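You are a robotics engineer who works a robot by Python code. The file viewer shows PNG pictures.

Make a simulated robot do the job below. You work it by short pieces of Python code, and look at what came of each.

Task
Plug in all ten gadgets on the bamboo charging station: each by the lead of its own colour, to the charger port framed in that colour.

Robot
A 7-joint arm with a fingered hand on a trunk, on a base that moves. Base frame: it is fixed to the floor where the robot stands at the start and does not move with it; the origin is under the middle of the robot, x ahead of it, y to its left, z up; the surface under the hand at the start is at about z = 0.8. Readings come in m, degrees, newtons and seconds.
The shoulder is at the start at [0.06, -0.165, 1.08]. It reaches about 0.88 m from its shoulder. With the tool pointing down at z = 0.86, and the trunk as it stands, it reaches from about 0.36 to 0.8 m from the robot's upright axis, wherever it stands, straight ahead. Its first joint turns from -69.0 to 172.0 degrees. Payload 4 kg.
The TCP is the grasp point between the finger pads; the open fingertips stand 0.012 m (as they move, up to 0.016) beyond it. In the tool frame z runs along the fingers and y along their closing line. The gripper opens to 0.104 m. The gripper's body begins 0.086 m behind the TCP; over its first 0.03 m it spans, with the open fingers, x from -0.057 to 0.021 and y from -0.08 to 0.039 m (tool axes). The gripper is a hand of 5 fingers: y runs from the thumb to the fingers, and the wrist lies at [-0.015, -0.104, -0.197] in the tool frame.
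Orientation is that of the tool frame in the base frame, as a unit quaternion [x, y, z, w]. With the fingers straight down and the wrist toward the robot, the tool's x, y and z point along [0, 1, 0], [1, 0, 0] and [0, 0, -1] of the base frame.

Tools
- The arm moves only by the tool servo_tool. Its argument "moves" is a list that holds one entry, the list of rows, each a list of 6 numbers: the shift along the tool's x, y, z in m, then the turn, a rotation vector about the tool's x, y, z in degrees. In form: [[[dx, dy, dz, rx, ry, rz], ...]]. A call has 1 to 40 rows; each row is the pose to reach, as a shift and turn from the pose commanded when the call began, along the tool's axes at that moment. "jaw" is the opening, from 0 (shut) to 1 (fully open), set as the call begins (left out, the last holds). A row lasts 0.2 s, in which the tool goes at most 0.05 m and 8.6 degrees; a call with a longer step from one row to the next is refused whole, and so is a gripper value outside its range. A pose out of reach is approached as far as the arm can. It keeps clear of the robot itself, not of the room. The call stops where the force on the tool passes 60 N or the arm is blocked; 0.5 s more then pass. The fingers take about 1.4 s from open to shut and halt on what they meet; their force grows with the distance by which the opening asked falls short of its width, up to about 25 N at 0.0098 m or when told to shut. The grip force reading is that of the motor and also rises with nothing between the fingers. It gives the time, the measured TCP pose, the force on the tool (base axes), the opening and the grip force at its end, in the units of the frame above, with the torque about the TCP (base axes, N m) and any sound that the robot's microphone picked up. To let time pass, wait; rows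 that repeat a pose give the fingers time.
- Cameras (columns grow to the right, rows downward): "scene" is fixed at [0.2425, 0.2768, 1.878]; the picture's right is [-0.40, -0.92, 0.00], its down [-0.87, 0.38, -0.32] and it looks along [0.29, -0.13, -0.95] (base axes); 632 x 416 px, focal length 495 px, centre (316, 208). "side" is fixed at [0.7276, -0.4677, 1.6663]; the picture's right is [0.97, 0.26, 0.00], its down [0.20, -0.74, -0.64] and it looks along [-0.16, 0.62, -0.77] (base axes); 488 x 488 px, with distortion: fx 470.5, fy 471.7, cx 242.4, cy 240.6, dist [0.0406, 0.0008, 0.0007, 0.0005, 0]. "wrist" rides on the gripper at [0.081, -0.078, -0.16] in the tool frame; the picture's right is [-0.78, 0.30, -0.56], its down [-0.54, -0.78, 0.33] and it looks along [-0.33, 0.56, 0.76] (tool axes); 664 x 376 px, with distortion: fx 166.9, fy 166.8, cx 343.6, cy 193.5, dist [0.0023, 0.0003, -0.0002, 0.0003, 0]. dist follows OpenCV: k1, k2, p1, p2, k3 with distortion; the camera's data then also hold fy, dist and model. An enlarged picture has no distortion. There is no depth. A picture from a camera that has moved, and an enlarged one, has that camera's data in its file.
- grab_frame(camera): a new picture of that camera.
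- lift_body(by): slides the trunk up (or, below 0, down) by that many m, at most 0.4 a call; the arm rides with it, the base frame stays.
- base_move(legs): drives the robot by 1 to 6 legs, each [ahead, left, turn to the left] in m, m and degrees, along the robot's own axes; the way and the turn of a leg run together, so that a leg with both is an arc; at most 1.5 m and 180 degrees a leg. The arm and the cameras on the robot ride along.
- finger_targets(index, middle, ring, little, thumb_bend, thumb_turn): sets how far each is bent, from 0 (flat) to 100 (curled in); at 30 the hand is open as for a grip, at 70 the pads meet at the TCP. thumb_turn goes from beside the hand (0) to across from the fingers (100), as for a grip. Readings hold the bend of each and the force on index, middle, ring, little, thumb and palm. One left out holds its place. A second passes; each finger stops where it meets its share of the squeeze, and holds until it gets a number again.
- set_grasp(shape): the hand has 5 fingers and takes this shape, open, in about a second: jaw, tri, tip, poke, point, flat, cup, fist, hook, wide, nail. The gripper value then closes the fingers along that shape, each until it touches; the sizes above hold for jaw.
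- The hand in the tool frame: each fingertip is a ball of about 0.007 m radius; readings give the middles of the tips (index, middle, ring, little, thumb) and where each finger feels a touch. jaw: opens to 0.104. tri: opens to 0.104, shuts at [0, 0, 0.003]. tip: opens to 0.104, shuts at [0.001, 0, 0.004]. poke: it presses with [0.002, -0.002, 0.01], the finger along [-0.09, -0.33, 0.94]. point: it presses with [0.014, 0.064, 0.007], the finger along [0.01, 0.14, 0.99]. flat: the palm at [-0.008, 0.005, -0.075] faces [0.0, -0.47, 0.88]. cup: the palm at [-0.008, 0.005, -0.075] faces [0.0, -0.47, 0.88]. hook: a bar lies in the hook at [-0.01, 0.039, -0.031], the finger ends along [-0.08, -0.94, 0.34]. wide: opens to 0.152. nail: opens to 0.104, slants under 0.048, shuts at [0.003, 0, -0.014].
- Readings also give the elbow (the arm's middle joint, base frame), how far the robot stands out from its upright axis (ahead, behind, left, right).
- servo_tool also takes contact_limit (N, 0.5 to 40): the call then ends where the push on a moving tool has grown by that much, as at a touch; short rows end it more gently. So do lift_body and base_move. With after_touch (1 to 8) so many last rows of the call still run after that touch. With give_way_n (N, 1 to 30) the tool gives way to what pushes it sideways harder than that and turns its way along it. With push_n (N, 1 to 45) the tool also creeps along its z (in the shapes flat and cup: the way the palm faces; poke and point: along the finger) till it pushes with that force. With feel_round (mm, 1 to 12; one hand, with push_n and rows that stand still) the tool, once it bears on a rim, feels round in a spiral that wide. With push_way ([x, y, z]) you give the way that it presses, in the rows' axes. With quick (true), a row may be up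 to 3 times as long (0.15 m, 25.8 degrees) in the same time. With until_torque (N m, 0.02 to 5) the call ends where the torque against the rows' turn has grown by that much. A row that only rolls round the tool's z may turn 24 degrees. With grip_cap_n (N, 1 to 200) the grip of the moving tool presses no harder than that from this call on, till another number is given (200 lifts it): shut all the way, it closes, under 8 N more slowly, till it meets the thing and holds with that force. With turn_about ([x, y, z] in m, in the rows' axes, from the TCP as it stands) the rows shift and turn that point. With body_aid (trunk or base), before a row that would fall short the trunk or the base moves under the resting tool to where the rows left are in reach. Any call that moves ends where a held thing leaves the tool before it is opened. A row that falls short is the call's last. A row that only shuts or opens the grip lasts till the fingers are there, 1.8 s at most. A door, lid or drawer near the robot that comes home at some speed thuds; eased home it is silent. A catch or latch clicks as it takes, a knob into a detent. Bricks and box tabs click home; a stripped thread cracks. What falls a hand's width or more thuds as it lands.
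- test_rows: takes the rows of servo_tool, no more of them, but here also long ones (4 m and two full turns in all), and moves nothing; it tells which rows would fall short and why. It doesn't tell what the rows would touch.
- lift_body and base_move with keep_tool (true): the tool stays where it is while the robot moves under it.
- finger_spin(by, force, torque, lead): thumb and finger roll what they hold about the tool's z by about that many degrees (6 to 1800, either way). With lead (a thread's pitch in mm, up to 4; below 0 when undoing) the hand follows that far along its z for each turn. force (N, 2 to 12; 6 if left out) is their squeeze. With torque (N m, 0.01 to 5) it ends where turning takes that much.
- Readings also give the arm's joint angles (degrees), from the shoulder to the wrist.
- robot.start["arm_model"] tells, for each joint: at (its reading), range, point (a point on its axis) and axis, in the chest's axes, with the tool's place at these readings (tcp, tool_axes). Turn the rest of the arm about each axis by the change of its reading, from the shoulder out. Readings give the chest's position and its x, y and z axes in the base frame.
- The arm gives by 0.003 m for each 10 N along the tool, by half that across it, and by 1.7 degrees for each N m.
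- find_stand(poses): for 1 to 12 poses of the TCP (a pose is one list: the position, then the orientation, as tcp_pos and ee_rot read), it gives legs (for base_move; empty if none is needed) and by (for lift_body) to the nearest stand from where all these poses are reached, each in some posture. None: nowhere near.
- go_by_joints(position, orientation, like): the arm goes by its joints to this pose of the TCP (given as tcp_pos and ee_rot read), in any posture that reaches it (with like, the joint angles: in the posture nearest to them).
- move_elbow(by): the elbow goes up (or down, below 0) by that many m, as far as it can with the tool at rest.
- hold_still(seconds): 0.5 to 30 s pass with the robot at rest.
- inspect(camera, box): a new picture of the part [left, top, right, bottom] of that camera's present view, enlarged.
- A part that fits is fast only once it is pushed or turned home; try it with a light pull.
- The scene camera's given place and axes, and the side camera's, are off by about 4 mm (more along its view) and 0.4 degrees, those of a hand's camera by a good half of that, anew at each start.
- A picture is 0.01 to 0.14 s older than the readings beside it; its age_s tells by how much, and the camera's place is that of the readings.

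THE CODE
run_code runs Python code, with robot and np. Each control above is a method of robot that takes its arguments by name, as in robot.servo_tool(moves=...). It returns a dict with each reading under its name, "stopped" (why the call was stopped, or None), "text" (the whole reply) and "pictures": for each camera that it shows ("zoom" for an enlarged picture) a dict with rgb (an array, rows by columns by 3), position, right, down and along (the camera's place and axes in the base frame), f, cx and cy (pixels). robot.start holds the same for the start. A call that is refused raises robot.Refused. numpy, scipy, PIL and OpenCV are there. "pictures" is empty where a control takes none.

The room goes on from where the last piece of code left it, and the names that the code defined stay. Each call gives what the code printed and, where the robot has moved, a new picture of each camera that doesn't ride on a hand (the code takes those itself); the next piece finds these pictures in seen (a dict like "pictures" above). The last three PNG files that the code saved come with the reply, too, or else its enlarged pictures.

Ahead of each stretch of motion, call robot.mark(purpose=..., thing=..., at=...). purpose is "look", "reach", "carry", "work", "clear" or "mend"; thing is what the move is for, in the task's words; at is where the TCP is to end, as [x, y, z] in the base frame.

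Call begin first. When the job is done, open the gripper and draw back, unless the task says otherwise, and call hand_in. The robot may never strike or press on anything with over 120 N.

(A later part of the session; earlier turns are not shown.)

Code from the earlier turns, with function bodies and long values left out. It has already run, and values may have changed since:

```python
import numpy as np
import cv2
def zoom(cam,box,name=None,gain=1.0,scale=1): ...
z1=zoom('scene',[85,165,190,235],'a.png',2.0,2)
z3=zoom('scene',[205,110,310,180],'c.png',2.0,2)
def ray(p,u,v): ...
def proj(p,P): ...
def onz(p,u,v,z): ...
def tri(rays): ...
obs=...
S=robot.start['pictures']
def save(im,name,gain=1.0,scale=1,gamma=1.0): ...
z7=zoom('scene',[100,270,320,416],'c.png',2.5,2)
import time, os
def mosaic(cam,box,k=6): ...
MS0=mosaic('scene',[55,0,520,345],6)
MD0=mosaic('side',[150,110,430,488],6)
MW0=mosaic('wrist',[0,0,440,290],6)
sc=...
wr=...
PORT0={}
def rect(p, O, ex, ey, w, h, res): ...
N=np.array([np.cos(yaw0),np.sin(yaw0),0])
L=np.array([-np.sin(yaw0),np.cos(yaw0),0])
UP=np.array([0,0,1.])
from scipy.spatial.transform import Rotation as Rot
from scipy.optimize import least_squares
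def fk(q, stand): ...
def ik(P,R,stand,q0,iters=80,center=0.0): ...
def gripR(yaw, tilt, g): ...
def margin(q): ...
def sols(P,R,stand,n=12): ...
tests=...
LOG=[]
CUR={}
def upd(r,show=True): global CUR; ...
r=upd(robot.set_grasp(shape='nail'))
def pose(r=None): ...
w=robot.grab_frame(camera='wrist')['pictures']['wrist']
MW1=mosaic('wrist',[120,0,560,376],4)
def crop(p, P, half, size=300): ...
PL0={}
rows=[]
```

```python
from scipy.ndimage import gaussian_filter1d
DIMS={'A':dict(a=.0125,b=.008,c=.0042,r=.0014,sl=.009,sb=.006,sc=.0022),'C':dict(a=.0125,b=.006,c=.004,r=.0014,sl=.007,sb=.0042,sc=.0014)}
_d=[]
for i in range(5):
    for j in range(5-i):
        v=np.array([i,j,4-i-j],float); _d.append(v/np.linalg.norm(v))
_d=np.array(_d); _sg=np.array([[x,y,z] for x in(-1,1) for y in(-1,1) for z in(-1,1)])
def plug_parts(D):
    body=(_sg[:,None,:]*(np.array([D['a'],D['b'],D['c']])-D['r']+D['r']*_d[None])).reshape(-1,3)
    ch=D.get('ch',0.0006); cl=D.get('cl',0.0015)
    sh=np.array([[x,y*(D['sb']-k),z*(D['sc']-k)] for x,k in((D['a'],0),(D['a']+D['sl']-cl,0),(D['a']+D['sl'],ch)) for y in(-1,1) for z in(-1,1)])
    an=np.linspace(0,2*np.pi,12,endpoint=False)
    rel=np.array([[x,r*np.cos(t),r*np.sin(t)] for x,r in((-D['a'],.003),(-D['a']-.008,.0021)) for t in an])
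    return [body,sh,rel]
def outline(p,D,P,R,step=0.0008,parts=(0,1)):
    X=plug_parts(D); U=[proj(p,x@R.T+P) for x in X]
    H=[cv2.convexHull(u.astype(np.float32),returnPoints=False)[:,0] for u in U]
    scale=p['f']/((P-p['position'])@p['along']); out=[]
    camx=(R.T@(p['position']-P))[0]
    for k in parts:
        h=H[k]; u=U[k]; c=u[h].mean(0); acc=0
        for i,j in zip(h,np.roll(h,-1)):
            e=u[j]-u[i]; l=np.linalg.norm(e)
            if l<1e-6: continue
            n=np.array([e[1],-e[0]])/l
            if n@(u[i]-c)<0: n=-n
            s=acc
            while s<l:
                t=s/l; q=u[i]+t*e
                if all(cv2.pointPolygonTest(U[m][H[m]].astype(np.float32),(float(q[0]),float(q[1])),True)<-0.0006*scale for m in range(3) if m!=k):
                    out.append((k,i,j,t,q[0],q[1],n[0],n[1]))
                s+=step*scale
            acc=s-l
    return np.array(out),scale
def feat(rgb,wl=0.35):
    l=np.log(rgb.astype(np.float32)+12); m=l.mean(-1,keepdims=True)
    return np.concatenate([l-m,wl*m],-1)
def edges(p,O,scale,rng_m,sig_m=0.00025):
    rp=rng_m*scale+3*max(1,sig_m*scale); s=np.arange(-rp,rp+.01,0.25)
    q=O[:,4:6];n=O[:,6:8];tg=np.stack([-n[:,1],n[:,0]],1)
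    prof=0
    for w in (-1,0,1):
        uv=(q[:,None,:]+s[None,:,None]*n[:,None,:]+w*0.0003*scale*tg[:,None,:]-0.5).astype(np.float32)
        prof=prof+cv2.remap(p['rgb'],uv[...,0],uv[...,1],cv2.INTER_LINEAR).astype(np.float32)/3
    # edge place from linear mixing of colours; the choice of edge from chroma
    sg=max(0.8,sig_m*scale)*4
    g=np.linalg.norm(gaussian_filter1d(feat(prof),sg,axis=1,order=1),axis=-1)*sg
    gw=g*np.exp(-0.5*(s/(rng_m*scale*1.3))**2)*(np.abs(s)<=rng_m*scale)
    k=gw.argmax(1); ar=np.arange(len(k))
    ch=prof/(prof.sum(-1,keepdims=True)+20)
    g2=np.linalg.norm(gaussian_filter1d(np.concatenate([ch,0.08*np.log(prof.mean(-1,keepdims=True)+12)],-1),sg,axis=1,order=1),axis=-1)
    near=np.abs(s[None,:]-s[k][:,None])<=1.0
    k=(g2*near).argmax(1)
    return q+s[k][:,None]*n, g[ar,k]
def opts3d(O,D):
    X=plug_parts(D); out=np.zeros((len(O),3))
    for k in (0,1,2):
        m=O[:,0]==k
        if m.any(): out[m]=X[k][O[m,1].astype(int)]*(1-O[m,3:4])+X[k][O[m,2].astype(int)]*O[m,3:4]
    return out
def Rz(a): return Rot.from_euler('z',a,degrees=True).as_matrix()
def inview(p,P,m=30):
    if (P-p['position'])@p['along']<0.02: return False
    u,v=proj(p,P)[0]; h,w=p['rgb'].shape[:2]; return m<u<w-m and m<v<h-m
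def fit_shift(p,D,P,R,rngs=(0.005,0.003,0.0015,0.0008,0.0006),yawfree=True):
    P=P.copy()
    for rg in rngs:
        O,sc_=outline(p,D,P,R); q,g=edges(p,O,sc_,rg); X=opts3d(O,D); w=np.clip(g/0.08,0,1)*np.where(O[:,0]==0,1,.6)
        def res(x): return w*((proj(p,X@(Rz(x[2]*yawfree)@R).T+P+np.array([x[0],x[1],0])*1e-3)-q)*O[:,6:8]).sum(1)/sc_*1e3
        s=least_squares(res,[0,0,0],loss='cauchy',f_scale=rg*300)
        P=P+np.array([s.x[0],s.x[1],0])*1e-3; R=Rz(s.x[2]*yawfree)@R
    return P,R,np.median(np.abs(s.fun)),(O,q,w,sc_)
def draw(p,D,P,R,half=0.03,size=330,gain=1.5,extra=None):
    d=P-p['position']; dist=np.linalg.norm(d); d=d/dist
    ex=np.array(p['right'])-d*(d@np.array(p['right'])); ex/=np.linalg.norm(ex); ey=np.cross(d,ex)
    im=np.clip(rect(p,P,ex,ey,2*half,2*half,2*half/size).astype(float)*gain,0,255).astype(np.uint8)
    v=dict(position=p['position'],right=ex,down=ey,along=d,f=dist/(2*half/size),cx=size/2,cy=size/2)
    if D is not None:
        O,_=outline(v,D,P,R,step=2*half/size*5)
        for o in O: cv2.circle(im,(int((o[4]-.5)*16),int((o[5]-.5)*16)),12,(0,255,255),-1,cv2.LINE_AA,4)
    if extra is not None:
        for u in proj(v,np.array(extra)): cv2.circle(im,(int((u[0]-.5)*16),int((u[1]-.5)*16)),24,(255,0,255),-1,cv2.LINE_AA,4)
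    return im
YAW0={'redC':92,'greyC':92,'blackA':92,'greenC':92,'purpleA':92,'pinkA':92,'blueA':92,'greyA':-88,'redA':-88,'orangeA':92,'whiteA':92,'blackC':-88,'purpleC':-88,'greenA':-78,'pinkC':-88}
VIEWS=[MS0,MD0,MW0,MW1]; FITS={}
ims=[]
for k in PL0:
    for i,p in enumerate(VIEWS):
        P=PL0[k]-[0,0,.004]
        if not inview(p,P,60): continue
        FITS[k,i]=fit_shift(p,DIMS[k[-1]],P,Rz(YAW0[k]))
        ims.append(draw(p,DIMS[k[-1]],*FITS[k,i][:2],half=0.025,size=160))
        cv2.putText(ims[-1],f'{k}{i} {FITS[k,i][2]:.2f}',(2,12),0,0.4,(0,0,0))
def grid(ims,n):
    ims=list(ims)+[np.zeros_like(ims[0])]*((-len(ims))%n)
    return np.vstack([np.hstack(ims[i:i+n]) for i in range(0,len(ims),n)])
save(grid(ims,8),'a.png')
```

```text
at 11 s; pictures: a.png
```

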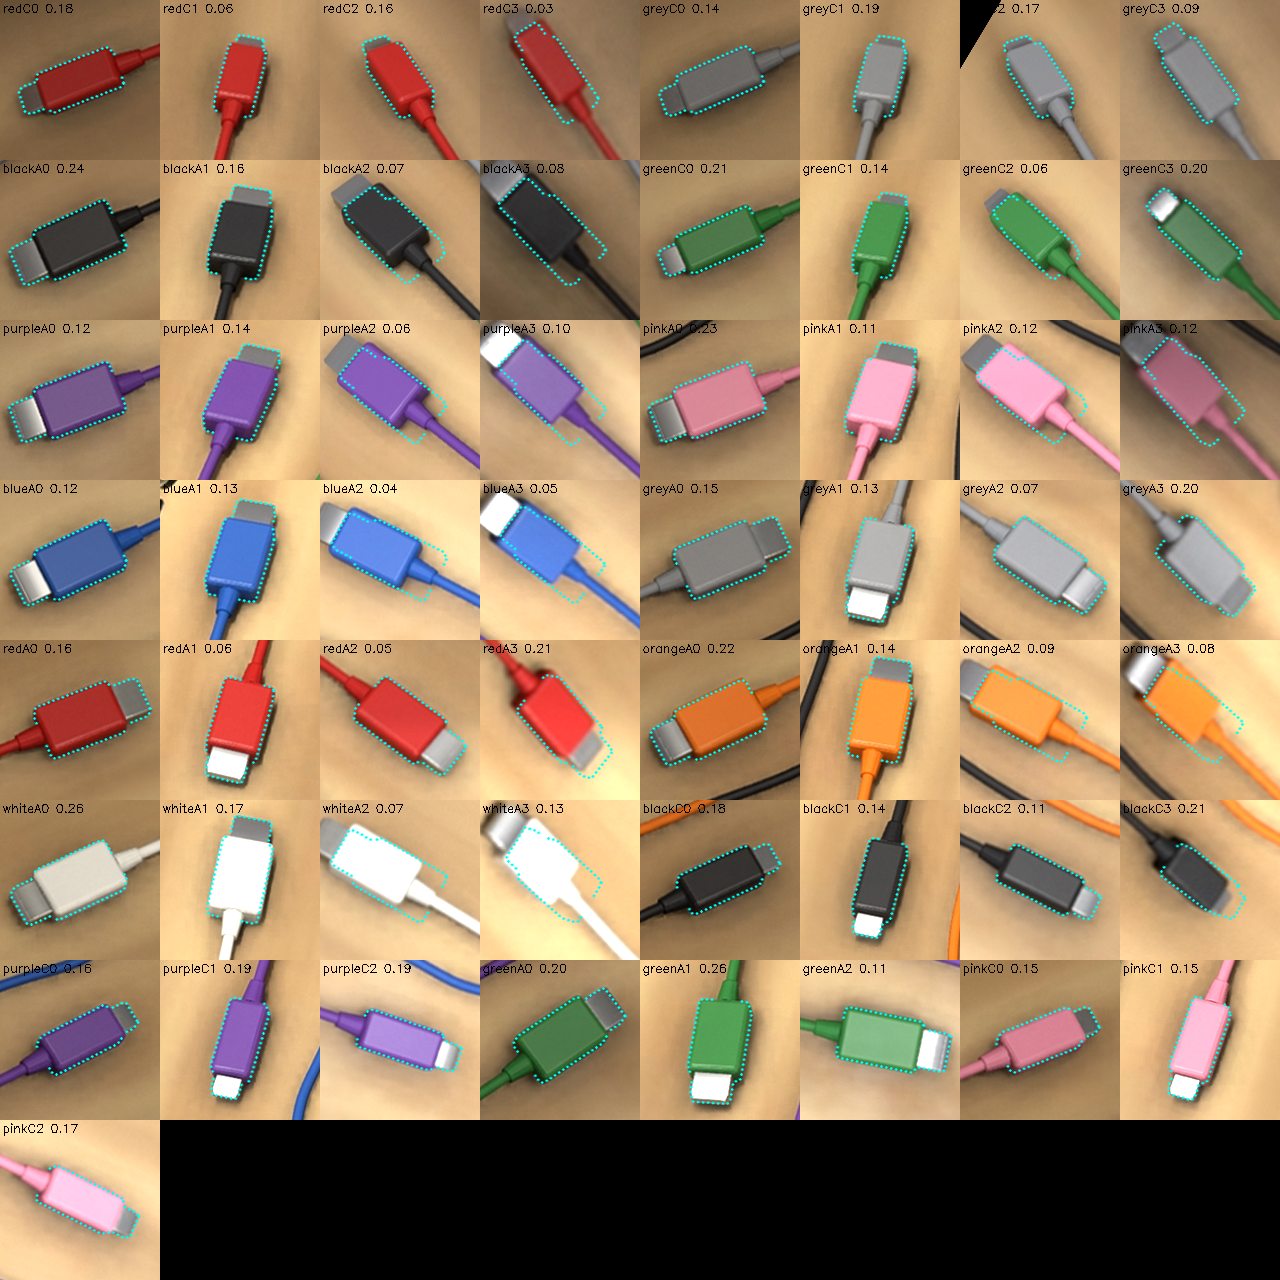

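```python
def score(p,D,P,R):
    O,sc_=outline(p,D,P,R); q,g=edges(p,O,sc_,0.0003); return np.clip(g/0.08,0,1).mean()
def fit_multi(p,D,P,R,offs=(0,-.005,.005,.01,-.01)):
    best=None
    for o in offs:
        f=fit_shift(p,D,P+o*R[:,0],R,rngs=(0.004,0.002,0.001,0.0006)); s=score(p,D,f[0],f[1])
        if best is None or s>best[0]: best=(s,f)
    return best
t=time.time(); SC={}
for (k,i) in list(FITS):
    SC[k,i],FITS[k,i]=fit_multi(VIEWS[i],DIMS[k[-1]],PL0[k]-[0,0,.004],Rz(YAW0[k]))
print(time.time()-t,{k:round(v,2) for k,v in SC.items() if v<0.8})
# sizes
for typ in 'AC':
    keys=[k for k in FITS if k[0][-1]==typ]; names=['a','b','c','sl','sb','sc','r']
    for it in range(2):
        D0=dict(DIMS[typ])
        def res(x):
            D=dict(D0); 
            for j,n in enumerate(names): D[n]=D0[n]+x[j]*1e-3
            out=[]
            for m,k in enumerate(keys):
                P,R,_,(O,q,w,sc_)=FITS[k]; y=x[7+2*m:9+2*m]
                out.append(w*((proj(VIEWS[k[1]],opts3d(O,D)@R.T+P+np.r_[y,0]*1e-3)-q)*O[:,6:8]).sum(1)/sc_*1e3)
            return np.concatenate(out)
        s=least_squares(res,np.zeros(7+2*len(keys)),loss='cauchy',f_scale=0.15,max_nfev=15)
        for j,n in enumerate(names): DIMS[typ][n]=D0[n]+s.x[j]*1e-3
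        for k in keys: FITS[k]=fit_shift(VIEWS[k[1]],DIMS[typ],*FITS[k][:2],rngs=(0.001,0.0006))
    print(typ,{k:round(v*1e3,2) for k,v in DIMS[typ].items()},np.median(np.abs(s.fun)))
ims=[]
for (k,i),f in FITS.items():
    ims.append(draw(VIEWS[i],DIMS[k[-1]],*f[:2],half=0.025,size=160)); cv2.putText(ims[-1],f'{k}{i} {f[2]:.2f}',(2,12),0,0.4,(0,0,0))
save(grid(ims,9),'a.png')
```

```text
15.51257848739624 {('greyC', 0): np.float32(0.71), ('greyC', 2): np.float32(0.74), ('greyC', 3): np.float32(0.76), ('pinkA', 0): np.float32(0.77), ('pinkA', 2): np.float32(0.77), ('greyA', 0): np.float32(0.77), ('whiteA', 2): np.float32(0.74), ('pinkC', 2): np.float32(0.77)}
A {'a': np.float64(12.83), 'b': np.float64(8.24), 'c': np.float64(4.45), 'r': np.float64(2.07), 'sl': np.float64(9.01), 'sb': np.float64(5.81), 'sc': np.float64(1.03)} 0.10127516606755652
C {'a': np.float64(12.62), 'b': np.float64(6.18), 'c': np.float64(4.43), 'r': np.float64(1.69), 'sl': np.float64(6.73), 'sb': np.float64(3.93), 'sc': np.float64(0.94)} 0.08649603782385275
at 11 s; pictures: a.png
```

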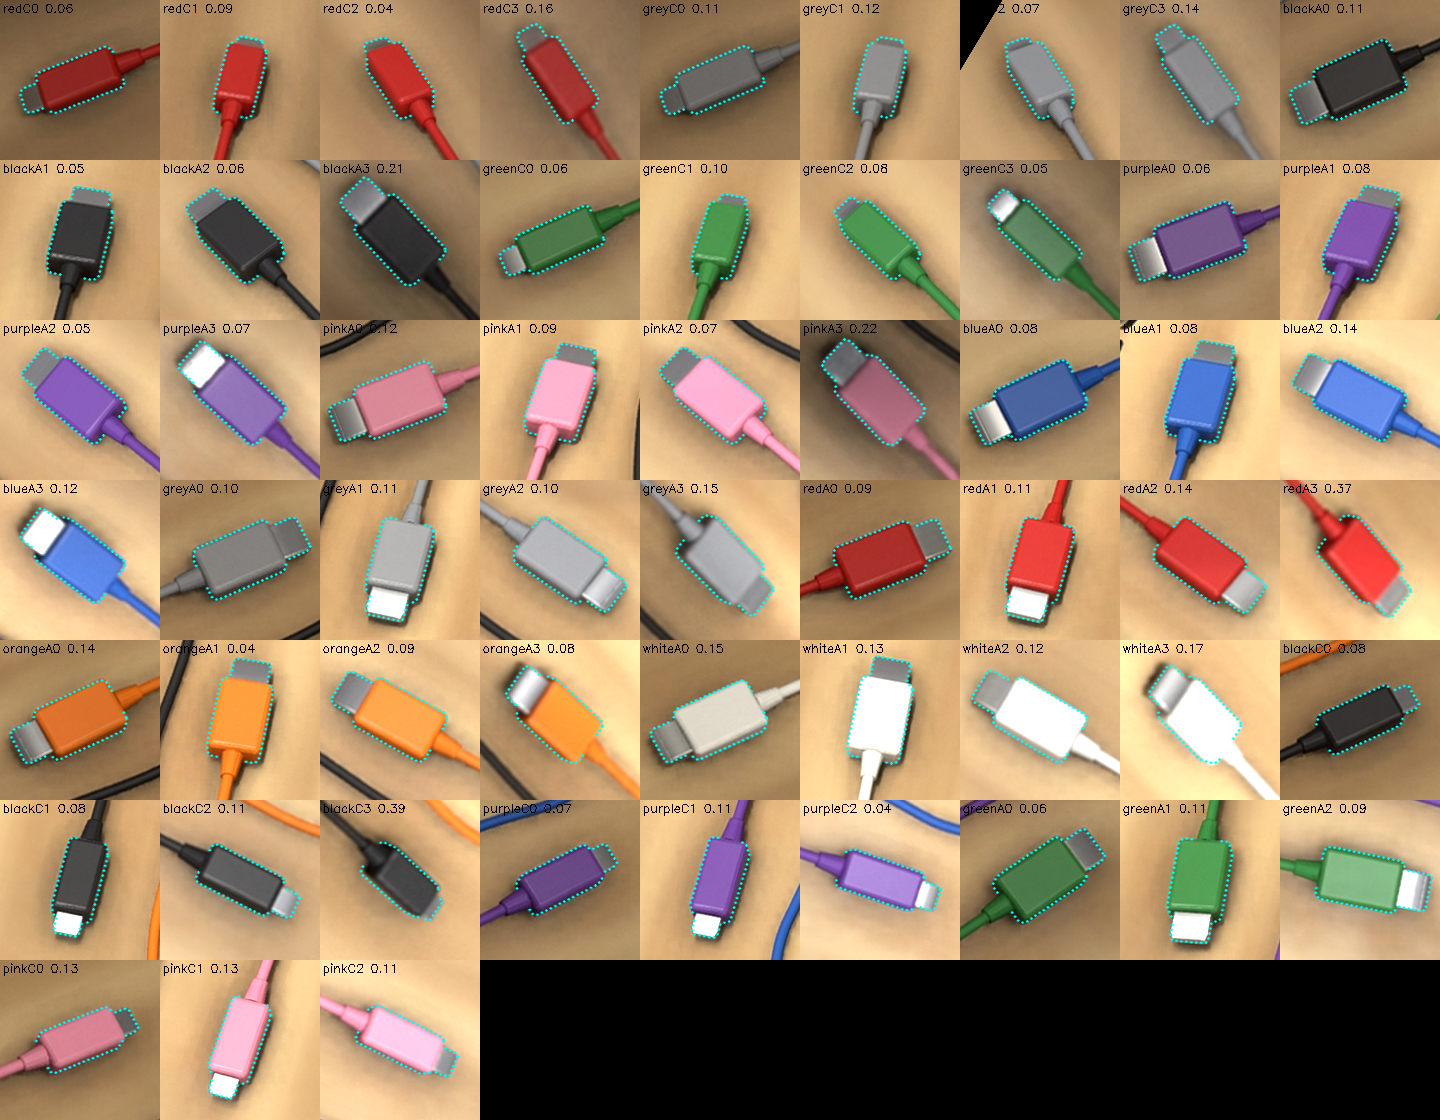

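```python
from scipy.special import erf
PD={'A':(0.0065,0.0027),'C':(0.0047,0.0018)}
def port_fit(p,P,typ,search=0.006,rim=0.0008,mask=None):
    hw,hh=PD[typ]; res=0.0002
    W=hw+rim+0.0008; H=hh+rim+0.0008
    big=rect(p,P,-L,-UP,2*(W+search),2*(H+search*1.5),res).astype(np.float32)
    nx,ny=int(round(2*W/res)),int(round(2*H/res))
    xs=(np.arange(nx)+.5-nx/2)*res; ys=(np.arange(ny)+.5-ny/2)*res
    d=P-p['position']; dist=np.linalg.norm(d); px=dist/p['f']; 
    J=(proj(p,np.array([P-L*1e-3,P-UP*1e-3]))-proj(p,P)).T/1e-3; Ji=np.linalg.inv(J); sx,sy=0.8*np.linalg.norm(Ji,axis=1)
    def box(x,y,a,b): return (0.25*(erf((x+a)/(sx*1.414))-erf((x-a)/(sx*1.414)))[None,:]*(erf((y+b)/(sy*1.414))-erf((y-b)/(sy*1.414)))[:,None])
    Mi=box(xs,ys,hw,hh); Mo=box(xs,ys,hw+rim,hh+rim)
    B=np.stack([np.ones(nx*ny),Mi.ravel(),(Mo-Mi).ravel()],1); Q,_=np.linalg.qr(B)
    ex=0;tot=0
    for c in range(3):
        im=big[...,c]-big[...,c].mean()
        cs=[cv2.matchTemplate(im,Q[:,j].reshape(ny,nx).astype(np.float32),cv2.TM_CCORR) for j in range(3)]
        ex=ex+cs[1]**2+cs[2]**2
        tot=tot+cv2.matchTemplate(im*im,np.ones((ny,nx),np.float32),cv2.TM_CCORR)-cs[0]**2
    sc_=ex/(tot+nx*ny*6)
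    j,i=np.unravel_index(sc_.argmax(),sc_.shape)
    def sub(a,b,c): return 0.5*(a-c)/(a-2*b+c)
    di=sub(*sc_[j,i-1:i+2]) if 0<i<sc_.shape[1]-1 else 0; dj=sub(*sc_[j-1:j+2,i]) if 0<j<sc_.shape[0]-1 else 0
    u=(i+di+nx/2-big.shape[1]/2)*res; v=(j+dj+ny/2-big.shape[0]/2)*res
    return P-L*u-UP*v,float(sc_[j,i])
for k,zz in (('C_blue',0.885),('C_red',0.942),('C_yellow',0.942)):
    p,a,b=sc[k]; o,d=ray(p,a/2,b/2); PORT0[k]=o+d*((np.array([0.7184,0.3515,0])-o)@N)/(d@N)
TIE=[]  # (view index, name, u, v, sigma px)
ims=[]
for k,P in PORT0.items():
    for i in (0,2,3):
        p=VIEWS[i]
        if not inview(p,P): continue
        if i==2 and k not in wr: continue
        Pg=P if i!=3 else P+L*0.004
        Q,s=port_fit(p,Pg,k[0],search=0.004 if i!=3 else 0.009)
        im=cv2.resize(rect(p,Q,-L,-UP,0.024,0.016,0.0002),None,fx=1,fy=1); im=np.clip(im*1.6,0,255).astype(np.uint8); cv2.putText(im,f'{k}{i} {s:.2f}',(2,10),0,0.35,(255,255,255)); ims.append(im)
        if s>0.6: TIE.append((i,k,*proj(p,Q)[0],0.4))
save(grid(ims,11),'a.png')
for (k,i),f in FITS.items(): TIE.append((i,k,*proj(VIEWS[i],f[0])[0],0.5))
print(len(TIE))
```

```text
111
at 11 s; pictures: a.png
```

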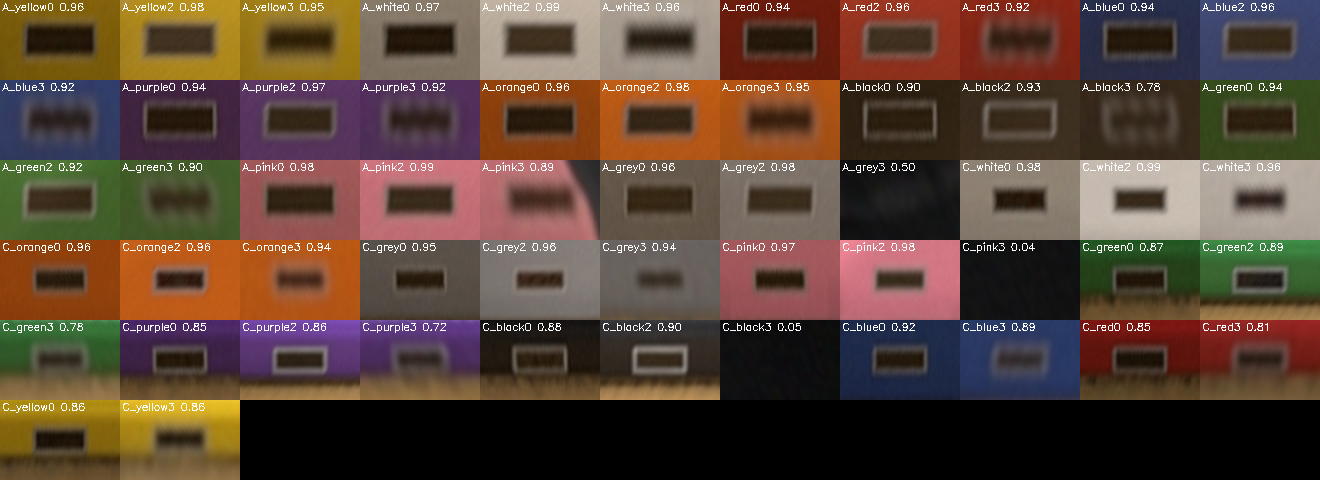

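```python
MS0['cam']='scene';MD0['cam']='side'
CAL={'scene':np.zeros(6),'side':np.zeros(6),'wrist':np.zeros(6)}
def camR(p):
    R=np.stack([p['right'],p['down'],p['along']],1); u,_,vt=np.linalg.svd(R); return u@vt
def corr(p,x=None,cam=None,extra=None):
    # x: shift (mm) and turn (mrad) in the camera's own axes
    if x is None: x=CAL[cam or p['cam']]
    if extra is not None: x=x+extra
    raw=p.get('raw',p); R=camR(raw); R2=R@Rot.from_rotvec(x[3:]*1e-3).as_matrix()
    q=dict(p); q.update(position=np.array(raw['position'])+R@x[:3]*1e-3,right=R2[:,0],down=R2[:,1],along=R2[:,2],raw={k:raw[k] for k in('position','right','down','along')})
    return q
PT={**{k:v.copy() for k,v in PORT0.items()},**{k:v-[0,0,.004] for k,v in PL0.items()}}
AORD=['yellow','white','red','blue','purple','orange','black','green','pink','grey']
TOUCH=[]
def bundle(vsig=(0.3,1.5),verbose=True):
    global ZT,EXTRA
    names=sorted({t[1] for t in TIE}); ix={n:i for i,n in enumerate(names)}
    wv=[i for i,p in enumerate(VIEWS) if p['cam']=='wrist']
    byv={i:[t for t in TIE if t[0]==i] for i in range(len(VIEWS))}
    n0=18+6*len(wv)+1
    x0=np.r_[CAL['scene'],CAL['side'],CAL['wrist'],np.zeros(6*len(wv)),804.5,np.concatenate([PT[n]*1e3 for n in names])]
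    flat=[ix[n] for n in names if n in PL0]; ap=[ix['A_'+c] for c in AORD]; cp=[ix[n] for n in names if n[:2]=='C_']
    def res(x,split=False):
        c={'scene':x[:6],'side':x[6:12],'wrist':x[12:18]}; X=x[n0:].reshape(-1,3)*1e-3; out=[]
        for i,ts in byv.items():
            if not ts: out.append(np.zeros(0)); continue
            e=x[18+6*wv.index(i):24+6*wv.index(i)] if i in wv else None
            p=corr(VIEWS[i],c[VIEWS[i]['cam']],extra=e)
            out.append(((proj(p,X[[ix[t[1]] for t in ts]])-np.array([t[2:4] for t in ts]))/np.array([t[4] for t in ts])[:,None]).ravel())
        if split: return out
        pr=[x[:12]/np.array([4,4,7,7,7,7]*2),x[12:18]/np.array([2.5,2.5,4,4,4,4]),x[18:n0-1]/np.tile([vsig[0]]*3+[vsig[1]]*3,len(wv)),(X[flat,2]*1e3-x[n0-1])/0.1]
        A=X[ap]*1e3; pr+= [(A[:,2]-A[:,2].mean())/0.05,(np.diff(A[:,:2],2,axis=0)/0.05).ravel()]
        return np.concatenate([np.sign(o)*np.sqrt(2*2.0*(np.sqrt(1+o*o/2.0)-1)) for o in out]+pr)
    s=least_squares(res,x0,method='lm')
    x=s.x; CAL['scene'],CAL['side'],CAL['wrist']=x[:6].copy(),x[6:12].copy(),x[12:18].copy(); ZT=x[n0-1]*1e-3
    EXTRA={i:x[18+6*j:24+6*j] for j,i in enumerate(wv)}
    for n in names: PT[n]=x[n0+3*ix[n]:n0+3*ix[n]+3]*1e-3
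    if verbose:
        cov=np.linalg.inv(s.jac.T@s.jac); sd=np.sqrt(np.diag(cov))
        for k in CAL: print(k,np.round(CAL[k],2))
        print('sd wrist',np.round(sd[12:18],2),'plug mid z',round(ZT,4),'+-',round(sd[n0-1],2),'port sd',np.round(sd[n0+3*ix['A_orange']:][:3],2))
        print('rms',[round(float(np.sqrt((o**2).mean())),2) for o in res(x,True) if len(o)])
        for i in wv: print(i,np.round(EXTRA[i],2))
t=time.time(); bundle(); print(time.time()-t)
for k,v in PT.items(): print(k,v)
```

```text
scene [ 0.46 -2.11  8.5  -4.43 -8.43 -1.1 ]
side [-1.96  1.01  0.88  5.19  1.1   0.91]
wrist [ 0.35 -1.09 -1.83  0.35 -1.24 -1.03]
sd wrist [1.92 1.73 2.69 1.7  1.59 1.83] plug mid z 0.803 +- 3.26 port sd [2.75 2.09 3.23]
rms [0.25, 0.39, 0.25, 0.37]
2 [-0.06  0.06  0.09  0.63 -0.5   0.84]
3 [ 0.07 -0.08 -0.1  -0.58  0.32 -0.98]
1.3451571464538574
A_yellow [0.709  0.5564 0.8272]
A_white [0.7107 0.5125 0.8272]
A_red [0.7125 0.4685 0.8271]
A_blue [0.7142 0.4246 0.8272]
A_purple [0.716  0.3806 0.8272]
A_orange [0.7177 0.3367 0.8272]
A_black [0.7194 0.2928 0.8272]
A_green [0.7212 0.2489 0.8272]
A_pink [0.7229 0.2049 0.8272]
A_grey [0.7247 0.161  0.8272]
C_white [0.7172 0.4487 0.8801]
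C_orange [0.7208 0.3588 0.8842]
C_grey [0.7244 0.269  0.8781]
C_pink [0.7279 0.1792 0.8791]
C_green [0.7208 0.3588 0.9402]
C_purple [0.7244 0.269  0.9402]
C_black [0.728  0.1791 0.94  ]
C_blue [0.7135 0.5385 0.8796]
C_red [0.7142 0.5388 0.9391]
C_yellow [0.7178 0.4489 0.9393]
redC [0.6644 0.4493 0.803 ]
greyC [0.6097 0.4727 0.803 ]
blackA [0.5766 0.3268 0.803 ]
greenC [0.5018 0.3222 0.803 ]
purpleA [0.4602 0.2465 0.803 ]
pinkA [0.5524 0.2015 0.803 ]
blueA [0.5008 0.0926 0.803 ]
greyA [0.6121 0.105  0.803 ]
redA [0.6576 0.0819 0.803 ]
orangeA [0.6115 0.0321 0.803 ]
whiteA [ 0.6654 -0.0061  0.803 ]
blackC [ 0.589  -0.0407  0.803 ]
purpleC [ 0.4826 -0.1201  0.803 ]
greenA [ 0.4461 -0.0339  0.803 ]
pinkC [ 0.5443 -0.1658  0.803 ]
at 11 s; pictures: none, as the robot has not moved
```

```python
from scipy.spatial.transform import Slerp
def setframe():
    global N,L,SY
    d=PT['A_yellow']-PT['A_grey']; SY=np.degrees(np.arctan2(-d[0],d[1])); N=np.array([np.cos(np.radians(SY)),np.sin(np.radians(SY)),0]); L=np.cross(UP,N)
setframe(); print(SY)
def stand():
    c=CUR['chest position']; a=CUR['chest axes'][0]
    return (c[0],c[1],np.degrees(np.arctan2(a[1],a[0])),c[2])
print(stand(),fk(CUR['joint angles'],stand())[0],CUR['tcp_pos'])
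for k,(P,R) in tests.items():
    for q in sols(P,R,stand(),14)[:3]:
        print(k.ljust(15),np.round(q),round(margin(q)),np.round(fk(q,stand())[2][3],2))
def make_rows(way,P0=None,R0=None,v=0.04,w=7.5,ease=True,smooth=0.03):
    """way: list of (P,R); returns rows along a rounded path from the present pose"""
    if P0 is None: P0,R0=pose()
    Ps=[P0]+[np.array(p,float) for p,_ in way]; Rs=[R0]+[r for _,r in way]
    cost=[max(np.linalg.norm(Ps[i+1]-Ps[i])/v,np.degrees(Rot.from_matrix(Rs[i+1]@Rs[i].T).magnitude())/w,1e-3) for i in range(len(way))]
    T=np.r_[0,np.cumsum(cost)]; sl=Slerp(T,Rot.from_matrix(Rs)); Ps=np.array(Ps)
    n=int(np.ceil(T[-1]+(1.5 if ease and T[-1]>1.5 else 0)))
    if ease and n>=4:
        sp=np.ones(n); sp[0]=0.5; sp[-1]=0.3; sp[-2]=0.7; t=np.cumsum(sp)/sp.sum()*T[-1]
    else: t=np.arange(1,n+1)/n*T[-1]
    t=np.clip(t,0,T[-1])
    def at(t): return np.stack([np.interp(t,T,Ps[:,j]) for j in range(3)],-1)
    PP=at(t)
    if smooth and len(way)>1:
        h=np.minimum(np.minimum(t,T[-1]-t),smooth/v)
        PP=np.mean([at(t+h*a) for a in np.linspace(-1,1,5)],0)
    RR=sl(t).as_matrix()
    rows=[[*(R0.T@(p-P0)),*Rot.from_matrix(R0.T@r).as_rotvec(degrees=True)] for p,r in zip(PP,RR)]
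    return [[float(x) for x in r] for r in rows],PP,RR
```

```text
2.2706235120887435
(0.0635, 0.2289, np.float64(24.97362630994373), 1.2983) [0.5654 0.3493 1.1665] [0.5692, 0.348, 1.1641]
insG2 yellow    [ 45.  11. -65.  57.  13. -26. -18.] 34 [0.43 0.16 1.07]
insG2 red       [ 41.  26. -66.  73.  14. -27. -16.] 49 [0.43 0.07 1.07]
insG2 red       [ 28.  18. -41.  73.  20. -31. -46.] 41 [0.38 0.09 1.02]
insG2 red       [  21.    4.  -16.   73. -158.   37.  106.] 6 [0.32 0.15 0.99]
insG1 purple    [  69.    5. -118.   49. -126.   88.    7.] 27 [0.47 0.23 1.17]
insG1 purple    [ 33. -16.  -3.  50. -61. -85. 143.] 7 [0.32 0.27 1.04]
insG1 purple    [ 33. -20.   5.  49. 111.  82. -39.] 3 [0.31 0.29 1.04]
insG1 grey      [  70.   40. -119.   83. -140.   85.   13.] 24 [0.5  0.03 1.2 ]
insG1 grey      [ 13.  -6.  12.  83. -54. -74. 118.] 17 [0.26 0.18 0.97]
insG1 grey      [  74.   38. -125.   83.   43.  -82. -164.] 8 [0.51 0.04 1.21]
pickG2 redA     [  5.  10.   0.  86. -42. -71.  15.] 33 [0.25 0.07 0.97]
pickG2 redA     [ 17.  40. -42.  86. -13. -87.  45.] 28 [ 0.36 -0.04  1.05]
pickG2 redA     [   6.   22.  -13.   86.  147.   78. -155.] 17 [0.29 0.02 0.99]
pickG2 yellowA  [ -28.   22.  -23.  119.  131.   89. -142.] 25 [ 0.11 -0.06  1.01]
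pickG2 yellowA  [-33.   8. -13. 119. -56. -77.  28.] 25 [ 0.05 -0.    1.  ]
pickG2 yellowA  [  65.   33. -144.  119. -151.  109.  -56.] 3 [0.49 0.05 1.16]
pickG2 blueA    [ 32.  66. -72.  70. -48.  81. -14.] 34 [ 0.39 -0.13  1.17]
pickG1 purpleA  [-32.  20.  -1. 116.  23. -34.  41.] 28 [ 0.1  -0.06  1.02]
pickG1 purpleA  [-29.  38. -15. 116.   3. -30.  78.] 28 [ 0.17 -0.13  1.05]
pickG1 purpleA  [ 23.  66. -88. 116. 147.  43. -30.] 17 [ 0.37 -0.14  1.16]
pickG1 greyA    [59. -7. 96. 36. 68. 96.  9.] 16 [0.44 0.25 1.12]
pickG1 greyA    [  61.   27. -103.   36.  -87.  103.   46.] 12 [0.49 0.09 1.15]
pickG1 greyA    [  59.   28.  -95.   37.   86. -105. -134.] 10 [0.48 0.09 1.14]
pickG1 greenA   [  49.   63.  -99.   93. -102.   95.   64.] 20 [ 0.43 -0.1   1.18]
pickG1 greenA   [  46.   63.  -95.   93.   77.  -96. -116.] 19 [ 0.42 -0.11  1.18]
pickG1 back     [ 41.  60. -83.  84. -51.  54. 118.] 54 [ 0.42 -0.1   1.16]
pickG1 back     [  9.  47. -31.  84.  99. -76. -52.] 39 [ 0.34 -0.09  1.07]
pickG2 back     [  64.   15. -111.   56.  -75.  105.  -38.] 10 [0.48 0.17 1.15]
pickG2 back     [  63.   16. -108.   56.  102. -107.  143.] 8 [0.48 0.16 1.14]
pickG1 pinkC    [ 49.   2.  93.  58.  73.  82. -15.] 25 [0.43 0.19 1.08]
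pickG1 pinkC    [ 52.  58. -99.  58. -97.  96.  44.] 19 [ 0.44 -0.08  1.18]
pickG1 pinkC    [  49.   58.  -94.   58.   80.  -97. -137.] 18 [ 0.44 -0.08  1.17]
pickG2 pinkC    [ -1.  76. -55. 102.  -3. -74.  78.] 41 [ 0.33 -0.19  1.2 ]
pickG2 pinkC    [-21.  12.  28. 102. -26. -53.   2.] 35 [ 0.13 -0.01  0.98]
pickG2 pinkC    [  1. -12.  57. 102. 159.  38. 137.] 5 [0.18 0.16 0.96]
topG2 red       [ 45.  18. -54.  78.  21. -44. -30.] 41 [0.44 0.13 1.08]
topG2 red       [  84.   20. -117.   78. -162.   29. -147.] 2 [0.52 0.15 1.25]
topG2 red       [  36.    9.  -35.   78. -163.   48.  133.] 1 [0.39 0.16 1.04]
topG1 green     [  85.   15. -120.   72. -119.   96.   10.] 19 [0.51 0.18 1.26]
topG1 green     [ 31. -17.  -3.  72. -62. -95. 124.] 6 [0.31 0.27 1.03]
topG1 green     [  87.   14. -124.   72.   65.  -93. -168.] 4 [0.51 0.19 1.27]
insG2 grey      [  5.  55. -28.  87.  85. -17. -94.] 57 [ 0.33 -0.13  1.1 ]
insG2 grey      [ 27.  66. -64.  87. -49.   2.  56.] 57 [ 0.38 -0.14  1.16]
insG2 grey      [ 30.  66. -69.  87.  19.   1. -10.] 57 [ 0.39 -0.13  1.17]
pickG1 whiteA   [ 25.  76. -77.  69.  26.  21. 100.] 67 [ 0.36 -0.17  1.21]
pickG1 whiteA   [ -4.  31.  33.  69.  73. -58. -19.] 54 [ 0.26 -0.06  1.01]
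pickG1 whiteA   [  48.   76. -108.   69. -133.  -25.  -93.] 31 [ 0.39 -0.16  1.23]
pickG2 yelC     [ 39.  32. -73.  82. -71.  59.  30.] 55 [0.43 0.04 1.07]
pickG2 yelC     [  25.   25.  -49.   82.   91.  -73. -147.] 25 [0.37 0.05 1.02]
at 11 s; pictures: none, as the robot has not moved
```

```python
Ssc=corr(S['scene'],cam='scene'); Ssd=corr(S['side'],cam='side'); Sw=corr(S['wrist'],cam='wrist')
print('poster top',tri([ray(Ssd,420,190),ray(Sw,314,8)]))
print('ledge corner',tri([ray(Ssc,626/2,270/2*2),ray(Ssd,598/2,543/2)]),tri([ray(Ssc,313,135),ray(Ssd,299,272)]))
print('leg',onz(Ssc,313,152,.7985))
print('table corners',onz(corr(z7,cam='scene'),305/2,572/2,.7985),onz(corr(z7,cam='scene'),105/2,5/2,.7985),onz(Ssd,445/2,283/2,.7985),onz(Ssd,660/2,312/2,.7985))
print('station corners',onz(corr(z1,cam='scene'),325/2,768/2,.7985),onz(corr(z3,cam='scene'),1073/2,480/2,.7985))
def st(P): # station frame: depth (0 at charger face), left (0 at yellow port), z
    d=np.atleast_2d(P)-PT['A_yellow']; return np.stack([d@N,d@L,np.atleast_2d(P)[:,2]],1)
print(st(onz(corr(z7,cam='scene'),305/2,572/2,.7985)),st(onz(corr(z7,cam='scene'),105/2,5/2,.7985)))
for n,(u,v) in {'top shelf front edge top':(1043,160),'top shelf front edge bottom':(1047,185),'mid shelf top':(1062,328),'mid shelf bot':(1064,352)}.items():
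    o,d=ray(corr(z3,cam='scene'),u/2,v/2); P=o+d*((PT['A_grey']-o)@N)/(d@N); print(n,st(P))
```

```text
poster top (array([0.8513, 0.0958, 1.1737]), [np.float64(0.00014603620001778654), np.float64(0.00014603620001800807)])
ledge corner (array([0.5772, 0.2265, 0.6828]), [np.float64(0.11198002001291316), np.float64(0.11198002001291321)]) (array([0.6935, 0.0975, 0.9111]), [np.float64(0.0006417453971312309), np.float64(0.0006417453971312348)])
leg [0.7057 0.0944 0.7985]
table corners [0.3841 0.591  0.7985] [0.6136 0.6    0.7985] [0.3868 0.5899 0.7985] [0.6996 0.6046 0.7985]
station corners [0.71   0.586  0.7985] [0.7269 0.1328 0.7985]
[[-0.3233  0.0475  0.7985]] [[-0.0935  0.0473  0.7985]]
top shelf front edge top [[ 0.     -0.4248  0.9341]]
top shelf front edge bottom [[ 0.     -0.425   0.9245]]
mid shelf top [[-0.     -0.4248  0.8675]]
mid shelf bot [[-0.     -0.4247  0.8574]]
at 11 s; pictures: none, as the robot has not moved
```

```python
HS=np.array([[-.041,.02,-.031,.009],[-.040,-.005,-.031,.009],[-.027,.022,-.026,.009],[-.027,-.003,-.027,.009],[-.01,.022,-.021,.009],[.004,.033,-.035,.009],[.01,.028,-.075,.013],[-.046,.025,-.07,.012],
 [0,0,-.1,.024],[-.035,0,-.1,.024],[-.015,-.03,-.11,.036],[0,-.028,-.025,.01],[.005,-.036,-.06,.016],[-.015,-.06,-.14,.045],[-.015,-.104,-.197,.068],[.085,-.085,-.17,.027]])
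HN=['lit1','lit2','ring1','ring2','mid','ipip','iknk','lknk','palm1','palm2','palm3','thb1','thb2','flange','wrist','cam']
def boxd(s,lo,hi):
    q=np.maximum(np.array(lo)-s,s-np.array(hi)); return np.linalg.norm(np.maximum(q,0),axis=1)+np.minimum(q.max(1),0)
def clear(P,R,q=None,sd=None,tips=False):
    C=HS[:,:3]@R.T+P; r=HS[:,3]; names=list(HN)
    if tips: C=np.vstack([C,P+R@[0,.06,0],P+R@[0,-.06,0],P]); r=np.r_[r,.01,.01,.01]; names+=['tipI','tipT','tcp']
    if q is not None:
        pts=fk(q,sd or stand())[2]
        ex=[pts[3]*(1-t)+pts[5]*t for t in(0,.25,.5,.75)]+[pts[1]*(1-t)+pts[3]*t for t in(.4,.7)]
        C=np.vstack([C,ex]); r=np.r_[r,.075,.055,.05,.05,.06,.06]; names+=['elbow','fa1','fa2','fa3','ua1','ua2']
    s=st(C)
    pz=np.clip(s[:,2],.91,1.174); 
    D={'wall':0.0475-s[:,1],'back':0.175-s[:,0],'table':boxd(s,[-.325,-2,.74],[.2,.05,ZT-.0045]),'station':boxd(s,[-.001,-.427,.7],[.2,.032,.952]),
       'ledge':boxd(s,[-.036,-2,.885],[.2,-.455,.915]),'leg':boxd(s,[-.024,-.48,.7],[0,-.458,.9]),
       'poster':np.linalg.norm(np.maximum(np.stack([(-.02+(pz-.91)*.54-s[:,0])*.88,s[:,1]+.458,s[:,2]-1.18,.9-s[:,2]],1),0),axis=1)}
    out=[(float((d-r).min()),k,names[int((d-r).argmin())]) for k,d in D.items()]
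    return sorted(out)
def jpath(q0,q1,tips=True):
    worst=(9,)
    for t in np.linspace(0,1,30):
        q=np.array(q0)*(1-t)+np.array(q1)*t; P,R,_,_=fk(q,stand()); c=clear(P,R,q,tips=tips)[0]
        if c[0]<worst[0]: worst=(round(c[0],3),c[1],c[2],round(t,2),np.round(P,2))
    return worst
def quat(R): return [float(x) for x in Rot.from_matrix(R).as_quat()]
Rg=gripR(-88,45,2); Pg=PT['greyA']
print(clear(Pg+[0,0,.003],Rg)[:3])
for P in ([.58,.14,.92],[.55,.16,.95],[.5,.18,1.0]):
    for like in ([5,25,-25,90,-35,-75,25],[15,45,-50,95,-15,-85,45]):
        q,e=ik(np.array(P),Rg,stand(),like); print(P,np.round(q),round(e,4),jpath(CUR['joint angles'],q))
```

```text
[(0.015196956801453285, 'table', 'thb1'), (0.04696199370493101, 'ledge', 'lknk'), (0.05622314327613817, 'poster', 'lknk')]
[0.58, 0.14, 0.92] [   6.   20.  -21.  113.  -35. -104.   17.] 0.0 (0.014, 'wall', 'tipI', np.float64(0.34), array([0.44, 0.53, 1.32]))
[0.58, 0.14, 0.92] [  20.   40.  -46.  113.  -12. -114.   41.] 0.0 (0.023, 'station', 'tipI', np.float64(0.93), array([0.64, 0.18, 0.97]))
[0.55, 0.16, 0.95] [   6.   18.  -24.  119.  -39. -111.   14.] 0.0 (0.011, 'wall', 'tipI', np.float64(0.34), array([0.41, 0.53, 1.32]))
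[0.55, 0.16, 0.95] [   9.   24.  -29.  119.  -33. -115.   20.] 0.0006 (0.015, 'wall', 'tipI', np.float64(0.34), array([0.42, 0.53, 1.32]))
[0.5, 0.18, 1.0] [   4.    7.  -23.  128.  -55. -115.   -1.] 0.0 (0.001, 'wall', 'tipI', np.float64(0.31), array([0.37, 0.54, 1.31]))
[0.5, 0.18, 1.0] [   4.    7.  -23.  128.  -55. -115.   -1.] 0.0 (0.001, 'wall', 'tipI', np.float64(0.31), array([0.37, 0.54, 1.31]))
at 11 s; pictures: none, as the robot has not moved
```

```python
def dev(q0,q1):
    Ps=np.array([fk(np.array(q0)*(1-t)+np.array(q1)*t,stand())[0] for t in np.linspace(0,1,15)])
    a,b=Ps[0],Ps[-1]; t=np.clip((Ps-a)@(b-a)/((b-a)@(b-a)),0,1)
    return round(np.linalg.norm(Ps-a-t[:,None]*(b-a),axis=1).max(),3),round(min(a[2],b[2])-Ps[:,2].min(),3)
cands=[]
for P in ([.55,.2,.97],[.56,.15,.95],[.52,.2,.95],[.55,.25,1.0],[.58,.15,1.0]):
    for yaw in (0,-25,-50):
        R=gripR(yaw,45,2)
        for like in ([20,60,-60,110,-30,-40,10],[35,70,-80,110,-40,-30,20],[10,45,-40,110,0,-40,-20]):
            q,e=ik(np.array(P),R,stand(),like)
            if e<1e-3: cands.append((jpath(CUR['joint angles'],q),dev(CUR['joint angles'],q),P,yaw,np.round(q)))
for c in sorted(cands,key=lambda c:-c[0][0])[:14]: print(c)
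```

```text
((0.146, 'ledge', 'tipT', np.float64(1.0), array([0.55, 0.2 , 0.97])), (np.float64(0.16), np.float64(0.0)), [0.55, 0.2, 0.97], 0, array([ 20.,  84., -59., 134.,  -3., -31.,  17.]))
((0.146, 'ledge', 'tipT', np.float64(1.0), array([0.55, 0.2 , 0.97])), (np.float64(0.16), np.float64(0.0)), [0.55, 0.2, 0.97], 0, array([ 41.,  85., -81., 134.,  -6., -31.,  22.]))
((0.144, 'station', 'tipT', np.float64(0.93), array([0.57, 0.24, 1.02])), (np.float64(0.168), np.float64(0.0)), [0.55, 0.2, 0.97], 0, array([-14.,  77., -22., 134.,   8., -31.,   1.]))
((0.141, 'table', 'tipI', np.float64(1.0), array([0.52, 0.2 , 0.95])), (np.float64(0.165), np.float64(0.0)), [0.52, 0.2, 0.95], 0, array([ 13.,  83., -59., 136., -14., -34.,  24.]))
((0.141, 'table', 'tipI', np.float64(1.0), array([0.52, 0.2 , 0.95])), (np.float64(0.168), np.float64(0.0)), [0.52, 0.2, 0.95], 0, array([ 34.,  84., -81., 136., -17., -35.,  29.]))
((0.14, 'wall', 'tipI', np.float64(0.41), array([0.41, 0.42, 1.17])), (np.float64(0.176), np.float64(0.0)), [0.52, 0.2, 0.95], 0, array([-21.,  74., -20., 136.,  -1., -32.,   3.]))
((0.13, 'ledge', 'tipT', np.float64(1.0), array([0.58, 0.15, 1.  ])), (np.float64(0.129), np.float64(0.0)), [0.58, 0.15, 1.0], 0, array([ 21.,  95., -57., 131.,  -3., -18.,  24.]))
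((0.13, 'ledge', 'tipT', np.float64(1.0), array([0.58, 0.15, 1.  ])), (np.float64(0.136), np.float64(0.0)), [0.58, 0.15, 1.0], 0, array([ 42.,  95., -78., 131.,   3., -18.,  17.]))
((0.13, 'ledge', 'tipT', np.float64(1.0), array([0.58, 0.15, 1.  ])), (np.float64(0.113), np.float64(0.0)), [0.58, 0.15, 1.0], 0, array([ -3.,  98., -35., 131., -13., -19.,  37.]))
((0.124, 'station', 'tipI', np.float64(0.97), array([0.57, 0.18, 0.97])), (np.float64(0.166), np.float64(0.0)), [0.56, 0.15, 0.95], -25, array([ 32.,  81., -77., 134., -12., -56.,  38.]))
((0.122, 'station', 'tipI', np.float64(0.97), array([0.57, 0.18, 0.97])), (np.float64(0.164), np.float64(0.0)), [0.56, 0.15, 0.95], -25, array([ 10.,  79., -53., 134., -11., -55.,  33.]))
((0.12, 'ledge', 'tipT', np.float64(0.97), array([0.56, 0.17, 0.96])), (np.float64(0.128), np.float64(0.0)), [0.56, 0.15, 0.95], 0, array([ 12.,  91., -57., 129., -24., -22.,  38.]))
((0.12, 'ledge', 'tipT', np.float64(0.97), array([0.56, 0.18, 0.96])), (np.float64(0.131), np.float64(0.0)), [0.56, 0.15, 0.95], 0, array([ 34.,  91., -79., 129., -23., -22.,  38.]))
((0.12, 'wall', 'tipI', np.float64(0.55), array([0.43, 0.44, 1.22])), (np.float64(0.193), np.float64(0.0)), [0.55, 0.25, 1.0], 0, array([ 49.,  77., -81., 136.,   7., -41.,  13.]))
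at 11 s; pictures: none, as the robot has not moved
```

```python
robot.mark(purpose='reach',thing="grey lead's charger plug",at=[0.55,0.2,0.95])
r=upd(robot.set_grasp(shape='tip')); print(r['fingertips'],r['bend'])
r=upd(robot.go_by_joints(position=[0.55,0.2,0.95],orientation=quat(gripR(0,45,2)),like=[10,75,-50,132,-10,-33,20]))
print(r['text'])
w=robot.grab_frame(camera='wrist')['pictures']['wrist']; save(w['rgb'],'b.png',1.4,2)
```

```text
t 11.6 stop None tcp [0.5693, 0.3481, 1.1641] F [0.8, -0.2, 0.9] w 0.0976 gf 0.1 ff [0.0, 0.0, 0.0, 0.0, 0.0, 0.0] q [  80.   48.  -66.  123. -122.   94. -114.]
[[0.0001, 0.0579, 0.0017], [-0.0093, -0.0047, -0.0466], [-0.0255, -0.0068, -0.0546], [-0.0372, -0.0093, -0.0617], [-0.0012, -0.0609, 0.0023]] [31.0, 93.0, 95.0, 96.0, 30.0, 97.0]
t 15.6 stop None tcp [0.549, 0.2014, 0.9501] F [-0.4, 0.4, -0.3] w 0.0976 gf 0.1 ff [0.1, 0.0, 0.1, 0.0, 0.0, 0.0] q [ 11.  81. -52. 132.  -6. -31.  16.]
time: 15.6
tcp_pos: [0.549, 0.2014, 0.9501]
ee_rot: [0.001, 0.923, 0.0, 0.384]
ft_force: [-0.4, 0.4, -0.3]
torque: [0.02, 0.03, 0.01]
width: 0.0976
grasp_force: 0.1
shape: tip
bend: [31.0, 93.0, 95.0, 96.0, 30.0, 97.0]
finger forces: [0.1, 0.0, 0.1, 0.0, 0.0, 0.0]
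fingertips: [[0.0001, 0.0579, 0.0017], [-0.0093, -0.0047, -0.0466], [-0.0255, -0.0068, -0.0546], [-0.0372, -0.0093, -0.0617], [-0.0012, -0.0609, 0.0023]]
joint angles: [11.2, 80.7, -52.1, 131.9, -5.8, -31.2, 16.1]
elbow: [0.349, -0.1836, 1.2316]
trunk travel left (down, up): [-0.795, 0.115]
robot x, y, heading: [0.0586, 0.2287, 24.8]
stands out: [0.469, 0.24, 0.24, 0.574]
chest position: [0.0629, 0.226, 1.2992]
chest axes: [[0.9065, 0.4222, -0.0011], [-0.4222, 0.9065, 0.0034], [0.0024, -0.0026, 1.0]]
at 16 s; pictures: scene, side, b.png
```

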